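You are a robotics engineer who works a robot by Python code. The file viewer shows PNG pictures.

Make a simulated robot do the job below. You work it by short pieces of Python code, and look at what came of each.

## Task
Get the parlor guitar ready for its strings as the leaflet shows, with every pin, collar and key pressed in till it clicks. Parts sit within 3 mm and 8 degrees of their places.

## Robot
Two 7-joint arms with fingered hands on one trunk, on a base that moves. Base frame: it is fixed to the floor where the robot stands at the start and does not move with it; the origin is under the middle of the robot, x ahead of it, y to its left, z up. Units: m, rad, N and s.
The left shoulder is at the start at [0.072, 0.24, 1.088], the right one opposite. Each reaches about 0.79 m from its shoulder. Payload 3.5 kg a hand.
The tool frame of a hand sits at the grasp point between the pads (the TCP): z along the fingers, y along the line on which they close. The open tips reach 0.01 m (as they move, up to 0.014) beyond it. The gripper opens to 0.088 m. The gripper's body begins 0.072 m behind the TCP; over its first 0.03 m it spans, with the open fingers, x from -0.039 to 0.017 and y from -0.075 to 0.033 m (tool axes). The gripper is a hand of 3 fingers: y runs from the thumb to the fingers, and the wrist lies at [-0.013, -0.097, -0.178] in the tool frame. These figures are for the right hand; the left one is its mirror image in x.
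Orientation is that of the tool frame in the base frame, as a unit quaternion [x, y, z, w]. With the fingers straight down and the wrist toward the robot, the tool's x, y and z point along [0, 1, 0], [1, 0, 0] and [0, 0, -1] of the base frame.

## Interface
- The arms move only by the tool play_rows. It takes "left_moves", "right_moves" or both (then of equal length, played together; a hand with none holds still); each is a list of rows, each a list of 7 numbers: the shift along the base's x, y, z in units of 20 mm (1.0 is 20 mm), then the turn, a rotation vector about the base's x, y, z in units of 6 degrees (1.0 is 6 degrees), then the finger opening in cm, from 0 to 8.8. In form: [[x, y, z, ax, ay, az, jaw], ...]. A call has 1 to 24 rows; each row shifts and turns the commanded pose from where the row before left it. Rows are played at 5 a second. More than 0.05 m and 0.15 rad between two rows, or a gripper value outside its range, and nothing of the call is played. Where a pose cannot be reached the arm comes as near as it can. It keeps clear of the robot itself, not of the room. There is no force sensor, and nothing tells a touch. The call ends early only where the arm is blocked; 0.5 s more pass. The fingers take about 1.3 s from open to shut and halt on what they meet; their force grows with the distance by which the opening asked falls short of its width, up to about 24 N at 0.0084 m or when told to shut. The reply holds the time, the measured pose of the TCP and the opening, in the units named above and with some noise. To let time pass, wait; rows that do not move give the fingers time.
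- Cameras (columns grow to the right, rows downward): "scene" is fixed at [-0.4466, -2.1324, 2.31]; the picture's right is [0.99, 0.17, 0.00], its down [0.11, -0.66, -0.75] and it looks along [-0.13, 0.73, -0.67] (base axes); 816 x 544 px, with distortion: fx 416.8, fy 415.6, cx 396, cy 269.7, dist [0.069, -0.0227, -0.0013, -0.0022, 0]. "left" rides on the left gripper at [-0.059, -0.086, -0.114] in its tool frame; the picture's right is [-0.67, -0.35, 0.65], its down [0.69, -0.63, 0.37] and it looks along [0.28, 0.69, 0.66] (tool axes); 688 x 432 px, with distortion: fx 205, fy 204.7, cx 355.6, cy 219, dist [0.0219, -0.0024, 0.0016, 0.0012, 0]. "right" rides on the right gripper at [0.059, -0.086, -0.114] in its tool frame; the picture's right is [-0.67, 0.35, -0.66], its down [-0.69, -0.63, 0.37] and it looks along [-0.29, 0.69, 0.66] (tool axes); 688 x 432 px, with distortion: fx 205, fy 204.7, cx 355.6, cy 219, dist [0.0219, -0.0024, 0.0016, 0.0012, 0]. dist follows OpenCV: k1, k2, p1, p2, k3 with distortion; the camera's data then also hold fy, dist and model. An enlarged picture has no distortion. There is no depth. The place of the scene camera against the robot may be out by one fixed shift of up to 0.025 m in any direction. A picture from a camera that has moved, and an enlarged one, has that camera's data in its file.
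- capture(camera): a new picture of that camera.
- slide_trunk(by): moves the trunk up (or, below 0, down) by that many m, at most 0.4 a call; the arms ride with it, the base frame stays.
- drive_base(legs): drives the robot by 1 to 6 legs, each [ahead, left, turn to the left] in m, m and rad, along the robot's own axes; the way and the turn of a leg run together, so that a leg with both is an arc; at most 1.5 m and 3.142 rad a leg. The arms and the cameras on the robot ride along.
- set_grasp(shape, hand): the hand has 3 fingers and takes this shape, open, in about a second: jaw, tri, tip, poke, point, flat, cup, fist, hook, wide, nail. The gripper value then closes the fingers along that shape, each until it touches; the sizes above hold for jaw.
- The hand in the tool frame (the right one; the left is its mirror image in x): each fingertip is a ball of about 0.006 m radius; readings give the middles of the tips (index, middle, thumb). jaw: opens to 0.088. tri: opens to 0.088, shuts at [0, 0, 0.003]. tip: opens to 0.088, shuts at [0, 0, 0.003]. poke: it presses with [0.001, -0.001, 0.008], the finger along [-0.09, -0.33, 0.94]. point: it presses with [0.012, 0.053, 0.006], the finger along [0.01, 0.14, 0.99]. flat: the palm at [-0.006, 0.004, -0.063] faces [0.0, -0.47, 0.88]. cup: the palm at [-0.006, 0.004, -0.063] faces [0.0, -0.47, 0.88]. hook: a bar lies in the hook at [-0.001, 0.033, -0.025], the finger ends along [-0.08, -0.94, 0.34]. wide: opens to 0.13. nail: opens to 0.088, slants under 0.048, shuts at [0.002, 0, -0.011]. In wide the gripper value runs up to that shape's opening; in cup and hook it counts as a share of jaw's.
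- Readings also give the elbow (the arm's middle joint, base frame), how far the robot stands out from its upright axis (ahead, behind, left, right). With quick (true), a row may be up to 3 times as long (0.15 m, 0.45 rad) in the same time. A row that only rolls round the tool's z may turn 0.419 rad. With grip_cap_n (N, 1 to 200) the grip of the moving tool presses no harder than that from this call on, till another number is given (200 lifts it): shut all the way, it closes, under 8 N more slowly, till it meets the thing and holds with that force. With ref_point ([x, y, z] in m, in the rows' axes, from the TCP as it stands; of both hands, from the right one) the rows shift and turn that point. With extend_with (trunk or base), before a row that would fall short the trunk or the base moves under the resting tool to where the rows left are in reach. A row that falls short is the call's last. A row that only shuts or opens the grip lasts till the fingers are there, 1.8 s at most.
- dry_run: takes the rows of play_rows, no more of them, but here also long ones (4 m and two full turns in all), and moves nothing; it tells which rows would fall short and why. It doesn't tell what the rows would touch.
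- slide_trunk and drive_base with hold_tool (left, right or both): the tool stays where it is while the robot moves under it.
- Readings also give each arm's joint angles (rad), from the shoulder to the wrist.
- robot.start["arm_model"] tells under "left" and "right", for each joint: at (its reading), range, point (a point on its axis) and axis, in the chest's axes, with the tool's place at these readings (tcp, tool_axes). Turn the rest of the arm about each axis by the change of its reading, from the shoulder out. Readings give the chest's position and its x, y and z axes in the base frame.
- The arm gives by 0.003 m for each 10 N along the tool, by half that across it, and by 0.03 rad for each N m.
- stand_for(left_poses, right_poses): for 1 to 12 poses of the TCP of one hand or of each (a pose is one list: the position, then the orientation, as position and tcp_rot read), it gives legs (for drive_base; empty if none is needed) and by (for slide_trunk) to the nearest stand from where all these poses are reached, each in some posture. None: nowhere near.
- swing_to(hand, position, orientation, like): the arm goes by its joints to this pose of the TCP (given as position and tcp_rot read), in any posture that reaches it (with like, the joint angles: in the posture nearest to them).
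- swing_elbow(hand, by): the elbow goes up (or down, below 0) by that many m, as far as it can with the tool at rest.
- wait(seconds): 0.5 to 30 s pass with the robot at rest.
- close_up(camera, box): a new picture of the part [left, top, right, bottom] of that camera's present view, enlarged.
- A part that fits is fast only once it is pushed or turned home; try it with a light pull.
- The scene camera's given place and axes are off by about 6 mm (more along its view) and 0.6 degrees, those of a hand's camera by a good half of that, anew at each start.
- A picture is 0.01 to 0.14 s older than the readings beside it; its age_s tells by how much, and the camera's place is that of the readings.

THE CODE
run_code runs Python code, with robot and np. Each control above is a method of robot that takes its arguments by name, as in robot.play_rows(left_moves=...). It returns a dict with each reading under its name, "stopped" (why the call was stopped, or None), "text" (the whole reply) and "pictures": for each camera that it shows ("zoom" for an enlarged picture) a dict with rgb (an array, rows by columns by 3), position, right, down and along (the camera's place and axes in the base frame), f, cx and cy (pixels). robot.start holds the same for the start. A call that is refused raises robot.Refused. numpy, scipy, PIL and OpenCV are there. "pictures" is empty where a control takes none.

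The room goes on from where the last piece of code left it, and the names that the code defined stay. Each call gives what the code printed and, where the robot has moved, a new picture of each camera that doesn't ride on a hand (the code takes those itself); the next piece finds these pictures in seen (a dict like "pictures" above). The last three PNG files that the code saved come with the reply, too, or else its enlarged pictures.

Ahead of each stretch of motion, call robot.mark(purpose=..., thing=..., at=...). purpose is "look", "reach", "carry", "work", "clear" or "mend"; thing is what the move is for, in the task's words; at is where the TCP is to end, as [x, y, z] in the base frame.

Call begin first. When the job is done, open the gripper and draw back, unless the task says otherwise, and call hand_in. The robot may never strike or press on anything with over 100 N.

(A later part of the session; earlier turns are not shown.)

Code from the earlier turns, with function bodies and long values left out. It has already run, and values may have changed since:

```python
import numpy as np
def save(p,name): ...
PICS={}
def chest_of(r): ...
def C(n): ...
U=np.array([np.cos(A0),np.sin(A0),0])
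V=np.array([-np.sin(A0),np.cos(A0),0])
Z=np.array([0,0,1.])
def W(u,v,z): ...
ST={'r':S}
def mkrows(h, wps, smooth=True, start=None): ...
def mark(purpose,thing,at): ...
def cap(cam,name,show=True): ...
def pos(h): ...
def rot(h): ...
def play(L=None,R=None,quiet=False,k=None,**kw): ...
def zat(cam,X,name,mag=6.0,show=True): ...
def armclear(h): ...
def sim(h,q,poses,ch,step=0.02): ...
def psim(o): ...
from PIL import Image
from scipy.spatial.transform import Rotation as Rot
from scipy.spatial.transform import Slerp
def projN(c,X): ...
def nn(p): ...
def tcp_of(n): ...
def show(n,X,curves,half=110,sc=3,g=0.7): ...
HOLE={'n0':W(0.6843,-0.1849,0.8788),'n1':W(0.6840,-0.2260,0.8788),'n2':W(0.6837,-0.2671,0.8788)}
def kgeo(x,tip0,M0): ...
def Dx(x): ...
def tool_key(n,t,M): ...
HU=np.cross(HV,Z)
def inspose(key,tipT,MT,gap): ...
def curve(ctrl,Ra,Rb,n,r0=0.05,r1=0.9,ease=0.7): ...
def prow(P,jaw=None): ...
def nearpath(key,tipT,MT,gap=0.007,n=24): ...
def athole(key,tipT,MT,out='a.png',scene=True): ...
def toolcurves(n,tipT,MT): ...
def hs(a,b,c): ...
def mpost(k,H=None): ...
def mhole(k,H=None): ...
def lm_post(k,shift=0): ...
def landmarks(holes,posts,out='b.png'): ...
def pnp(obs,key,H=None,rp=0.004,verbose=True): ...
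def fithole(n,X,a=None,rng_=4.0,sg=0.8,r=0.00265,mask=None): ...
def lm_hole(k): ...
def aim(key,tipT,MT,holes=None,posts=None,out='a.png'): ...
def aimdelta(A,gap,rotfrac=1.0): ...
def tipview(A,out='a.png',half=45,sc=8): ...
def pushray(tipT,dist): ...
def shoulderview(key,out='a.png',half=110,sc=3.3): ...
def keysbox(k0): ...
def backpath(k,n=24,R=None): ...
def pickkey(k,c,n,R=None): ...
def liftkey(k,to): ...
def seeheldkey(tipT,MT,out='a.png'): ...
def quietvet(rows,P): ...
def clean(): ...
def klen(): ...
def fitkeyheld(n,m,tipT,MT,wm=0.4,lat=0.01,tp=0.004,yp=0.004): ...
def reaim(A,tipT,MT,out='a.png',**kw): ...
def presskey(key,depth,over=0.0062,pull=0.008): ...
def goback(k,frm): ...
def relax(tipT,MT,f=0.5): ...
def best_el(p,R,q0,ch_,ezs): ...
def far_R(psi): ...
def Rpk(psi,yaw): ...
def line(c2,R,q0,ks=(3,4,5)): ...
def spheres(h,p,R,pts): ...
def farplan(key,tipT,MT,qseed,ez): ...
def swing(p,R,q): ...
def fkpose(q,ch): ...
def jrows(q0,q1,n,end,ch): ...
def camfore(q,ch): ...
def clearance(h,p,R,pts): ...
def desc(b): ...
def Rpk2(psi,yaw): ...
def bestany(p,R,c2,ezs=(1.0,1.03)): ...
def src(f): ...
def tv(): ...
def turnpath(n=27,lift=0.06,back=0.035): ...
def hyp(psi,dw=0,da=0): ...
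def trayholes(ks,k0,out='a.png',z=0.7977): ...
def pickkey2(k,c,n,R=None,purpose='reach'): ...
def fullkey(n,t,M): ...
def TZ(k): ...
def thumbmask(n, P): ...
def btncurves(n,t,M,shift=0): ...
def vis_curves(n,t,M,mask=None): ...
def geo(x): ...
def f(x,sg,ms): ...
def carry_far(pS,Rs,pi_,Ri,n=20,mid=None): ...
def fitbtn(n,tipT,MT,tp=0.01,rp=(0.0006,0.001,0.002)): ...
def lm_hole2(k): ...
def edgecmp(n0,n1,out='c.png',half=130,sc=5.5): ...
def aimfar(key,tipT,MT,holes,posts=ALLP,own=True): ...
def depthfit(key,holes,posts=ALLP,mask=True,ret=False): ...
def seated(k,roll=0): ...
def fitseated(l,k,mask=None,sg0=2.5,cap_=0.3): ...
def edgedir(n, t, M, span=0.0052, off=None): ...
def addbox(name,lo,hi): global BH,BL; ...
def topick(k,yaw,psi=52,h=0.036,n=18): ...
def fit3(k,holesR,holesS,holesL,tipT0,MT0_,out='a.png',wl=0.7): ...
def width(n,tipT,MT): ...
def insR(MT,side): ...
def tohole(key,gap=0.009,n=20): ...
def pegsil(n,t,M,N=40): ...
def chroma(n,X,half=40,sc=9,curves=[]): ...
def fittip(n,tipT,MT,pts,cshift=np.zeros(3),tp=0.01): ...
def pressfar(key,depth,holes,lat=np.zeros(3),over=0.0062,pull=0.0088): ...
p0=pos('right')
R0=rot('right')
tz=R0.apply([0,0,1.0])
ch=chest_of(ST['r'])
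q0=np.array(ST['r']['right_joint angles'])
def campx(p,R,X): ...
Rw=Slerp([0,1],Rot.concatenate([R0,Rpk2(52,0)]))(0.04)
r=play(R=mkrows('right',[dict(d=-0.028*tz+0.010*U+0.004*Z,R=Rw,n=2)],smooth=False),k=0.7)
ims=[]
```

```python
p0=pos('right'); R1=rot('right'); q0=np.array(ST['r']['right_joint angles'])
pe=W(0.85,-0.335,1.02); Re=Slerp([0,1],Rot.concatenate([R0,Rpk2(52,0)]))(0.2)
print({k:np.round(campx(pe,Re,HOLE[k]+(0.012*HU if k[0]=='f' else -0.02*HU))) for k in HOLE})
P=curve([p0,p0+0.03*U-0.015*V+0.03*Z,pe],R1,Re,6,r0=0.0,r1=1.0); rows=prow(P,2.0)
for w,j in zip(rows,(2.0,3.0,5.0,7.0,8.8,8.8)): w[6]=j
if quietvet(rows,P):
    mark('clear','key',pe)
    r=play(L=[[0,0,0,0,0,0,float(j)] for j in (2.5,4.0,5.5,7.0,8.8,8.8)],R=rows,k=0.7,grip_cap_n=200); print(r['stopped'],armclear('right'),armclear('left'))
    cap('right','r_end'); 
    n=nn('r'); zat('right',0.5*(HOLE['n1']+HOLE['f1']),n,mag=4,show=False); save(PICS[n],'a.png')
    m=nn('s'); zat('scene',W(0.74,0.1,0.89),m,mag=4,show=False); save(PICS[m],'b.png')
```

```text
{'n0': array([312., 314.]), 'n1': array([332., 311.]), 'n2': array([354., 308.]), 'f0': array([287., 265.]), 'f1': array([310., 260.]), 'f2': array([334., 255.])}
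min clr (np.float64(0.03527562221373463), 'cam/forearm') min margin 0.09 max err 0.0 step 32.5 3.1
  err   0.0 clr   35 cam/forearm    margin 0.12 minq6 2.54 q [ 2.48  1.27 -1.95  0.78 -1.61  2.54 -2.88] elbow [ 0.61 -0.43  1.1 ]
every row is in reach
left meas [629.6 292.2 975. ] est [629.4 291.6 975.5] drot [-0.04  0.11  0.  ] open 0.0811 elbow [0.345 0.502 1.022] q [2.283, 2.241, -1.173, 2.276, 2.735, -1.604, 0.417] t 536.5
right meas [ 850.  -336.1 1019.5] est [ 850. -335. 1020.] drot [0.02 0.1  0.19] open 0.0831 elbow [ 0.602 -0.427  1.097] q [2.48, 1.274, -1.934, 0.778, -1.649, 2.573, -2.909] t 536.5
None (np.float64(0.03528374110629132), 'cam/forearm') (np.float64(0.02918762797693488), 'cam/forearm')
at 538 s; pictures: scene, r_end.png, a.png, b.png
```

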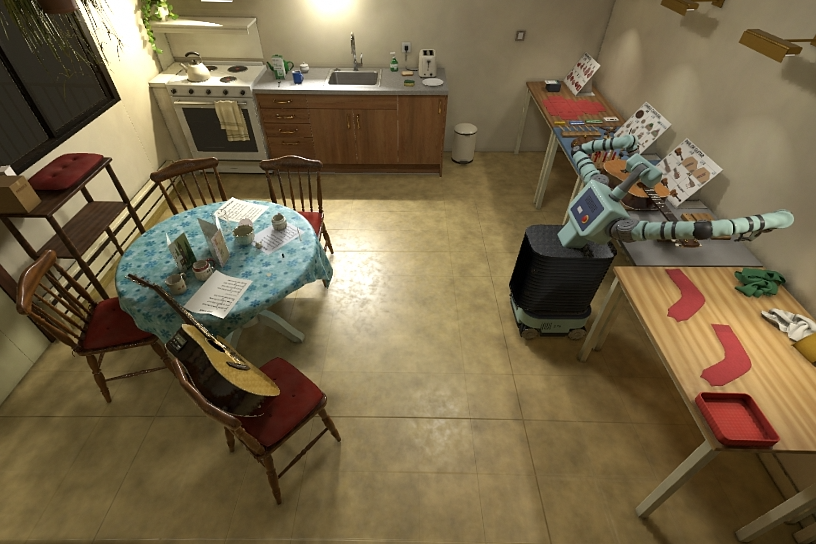

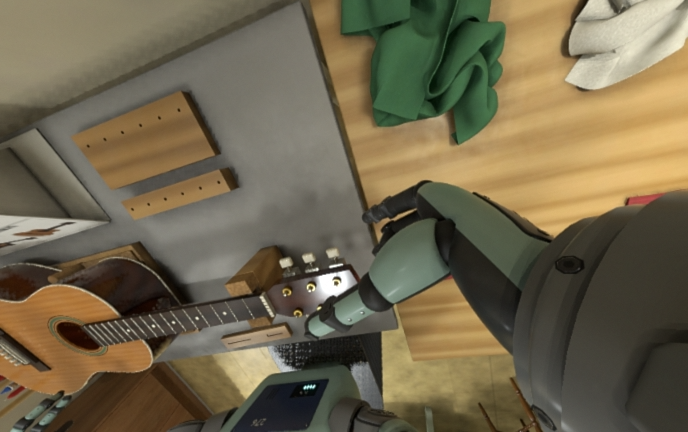

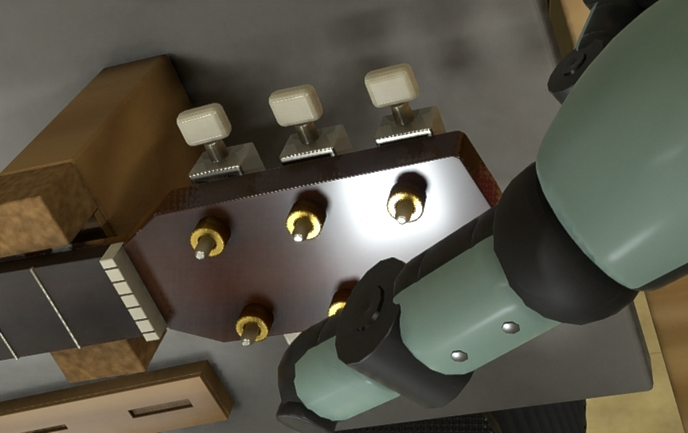

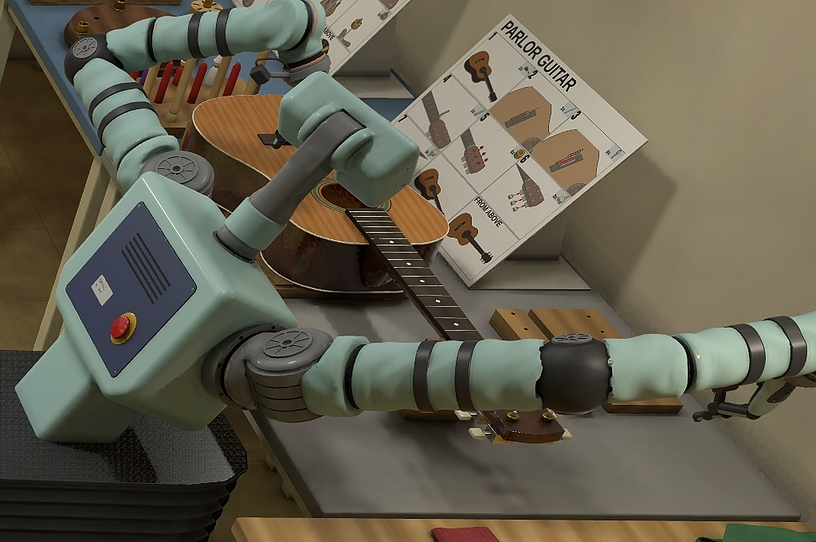

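```python
def crop(cam,X,half,size=480,mag=6):
    k=nn(cam[0]); zat(cam,X,k,mag=mag,show=False); return np.array(Image.fromarray(show(k,X,[],half=half,sc=size/2/half,g=0.85)).resize((size,size)))
Xb=W(0.728,0.488,0.908)
a=np.hstack([crop('left',Xb,200),crop('right',Xb,110),crop('right',W(0.725,-0.142,0.91),110)])
b=np.hstack([crop('scene',HOLE['n1']-0.01*HU-0.02*V,70),crop('right',HOLE['f1']+0.01*HU,215),crop('scene',W(0.76,0.76,0.95),200)])
Image.fromarray(np.vstack([a,b])).save('a.png')
s0=robot.start['pictures']['scene']['rgb'] if 'pictures' in robot.start else robot.start['scene']['rgb']
s1=robot.capture(camera='scene')['pictures']['scene']['rgb']
box=(500,40,816,360)
Image.fromarray(np.hstack([np.array(Image.fromarray(s).crop(box).resize((711,720),Image.BICUBIC)) for s in (s0,s1)])).save('b.png')
```

```text
at 542 s; pictures: a.png, b.png
```

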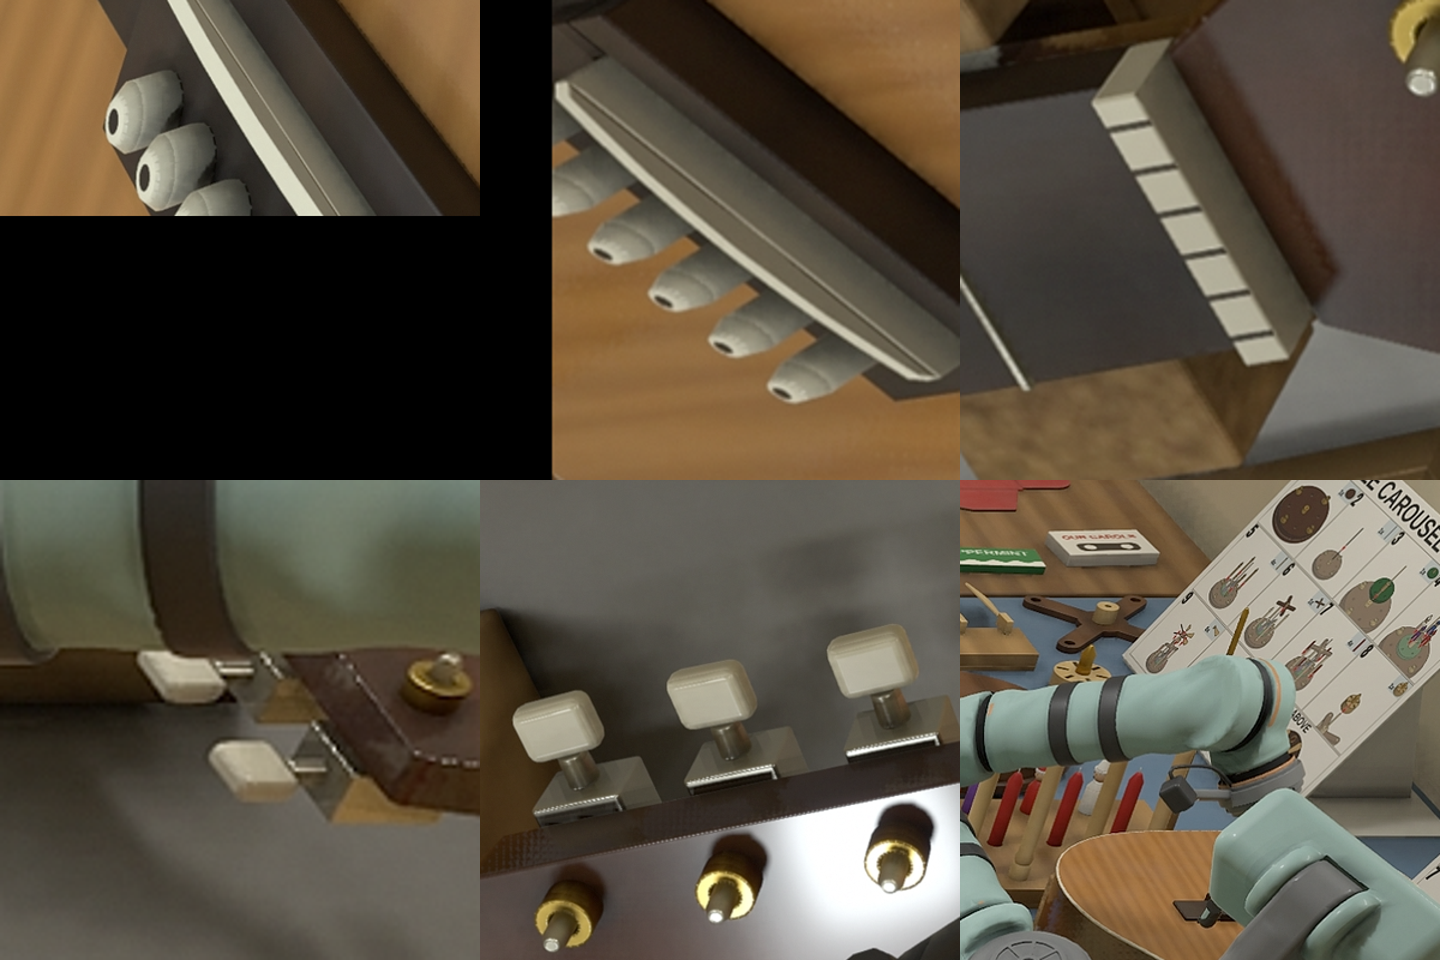

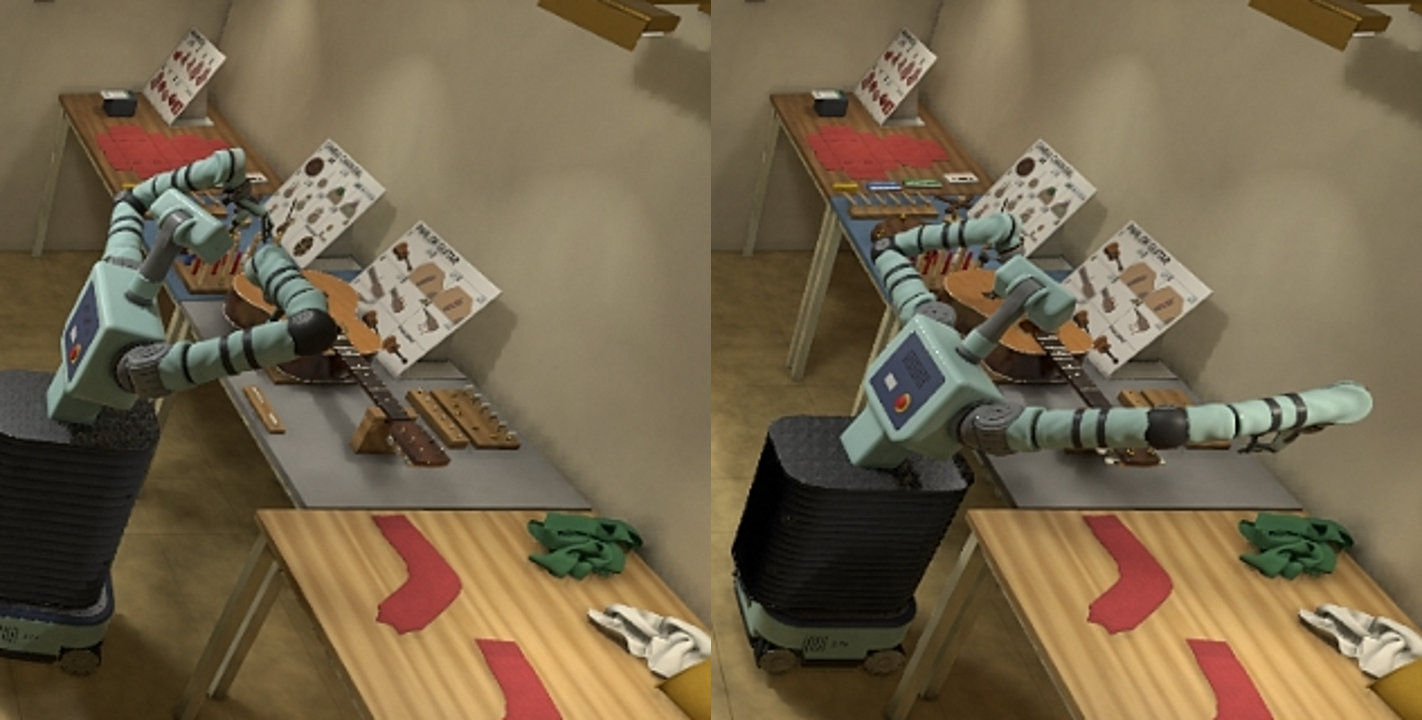

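Request:
hand_in()

```text
Handed in.
```

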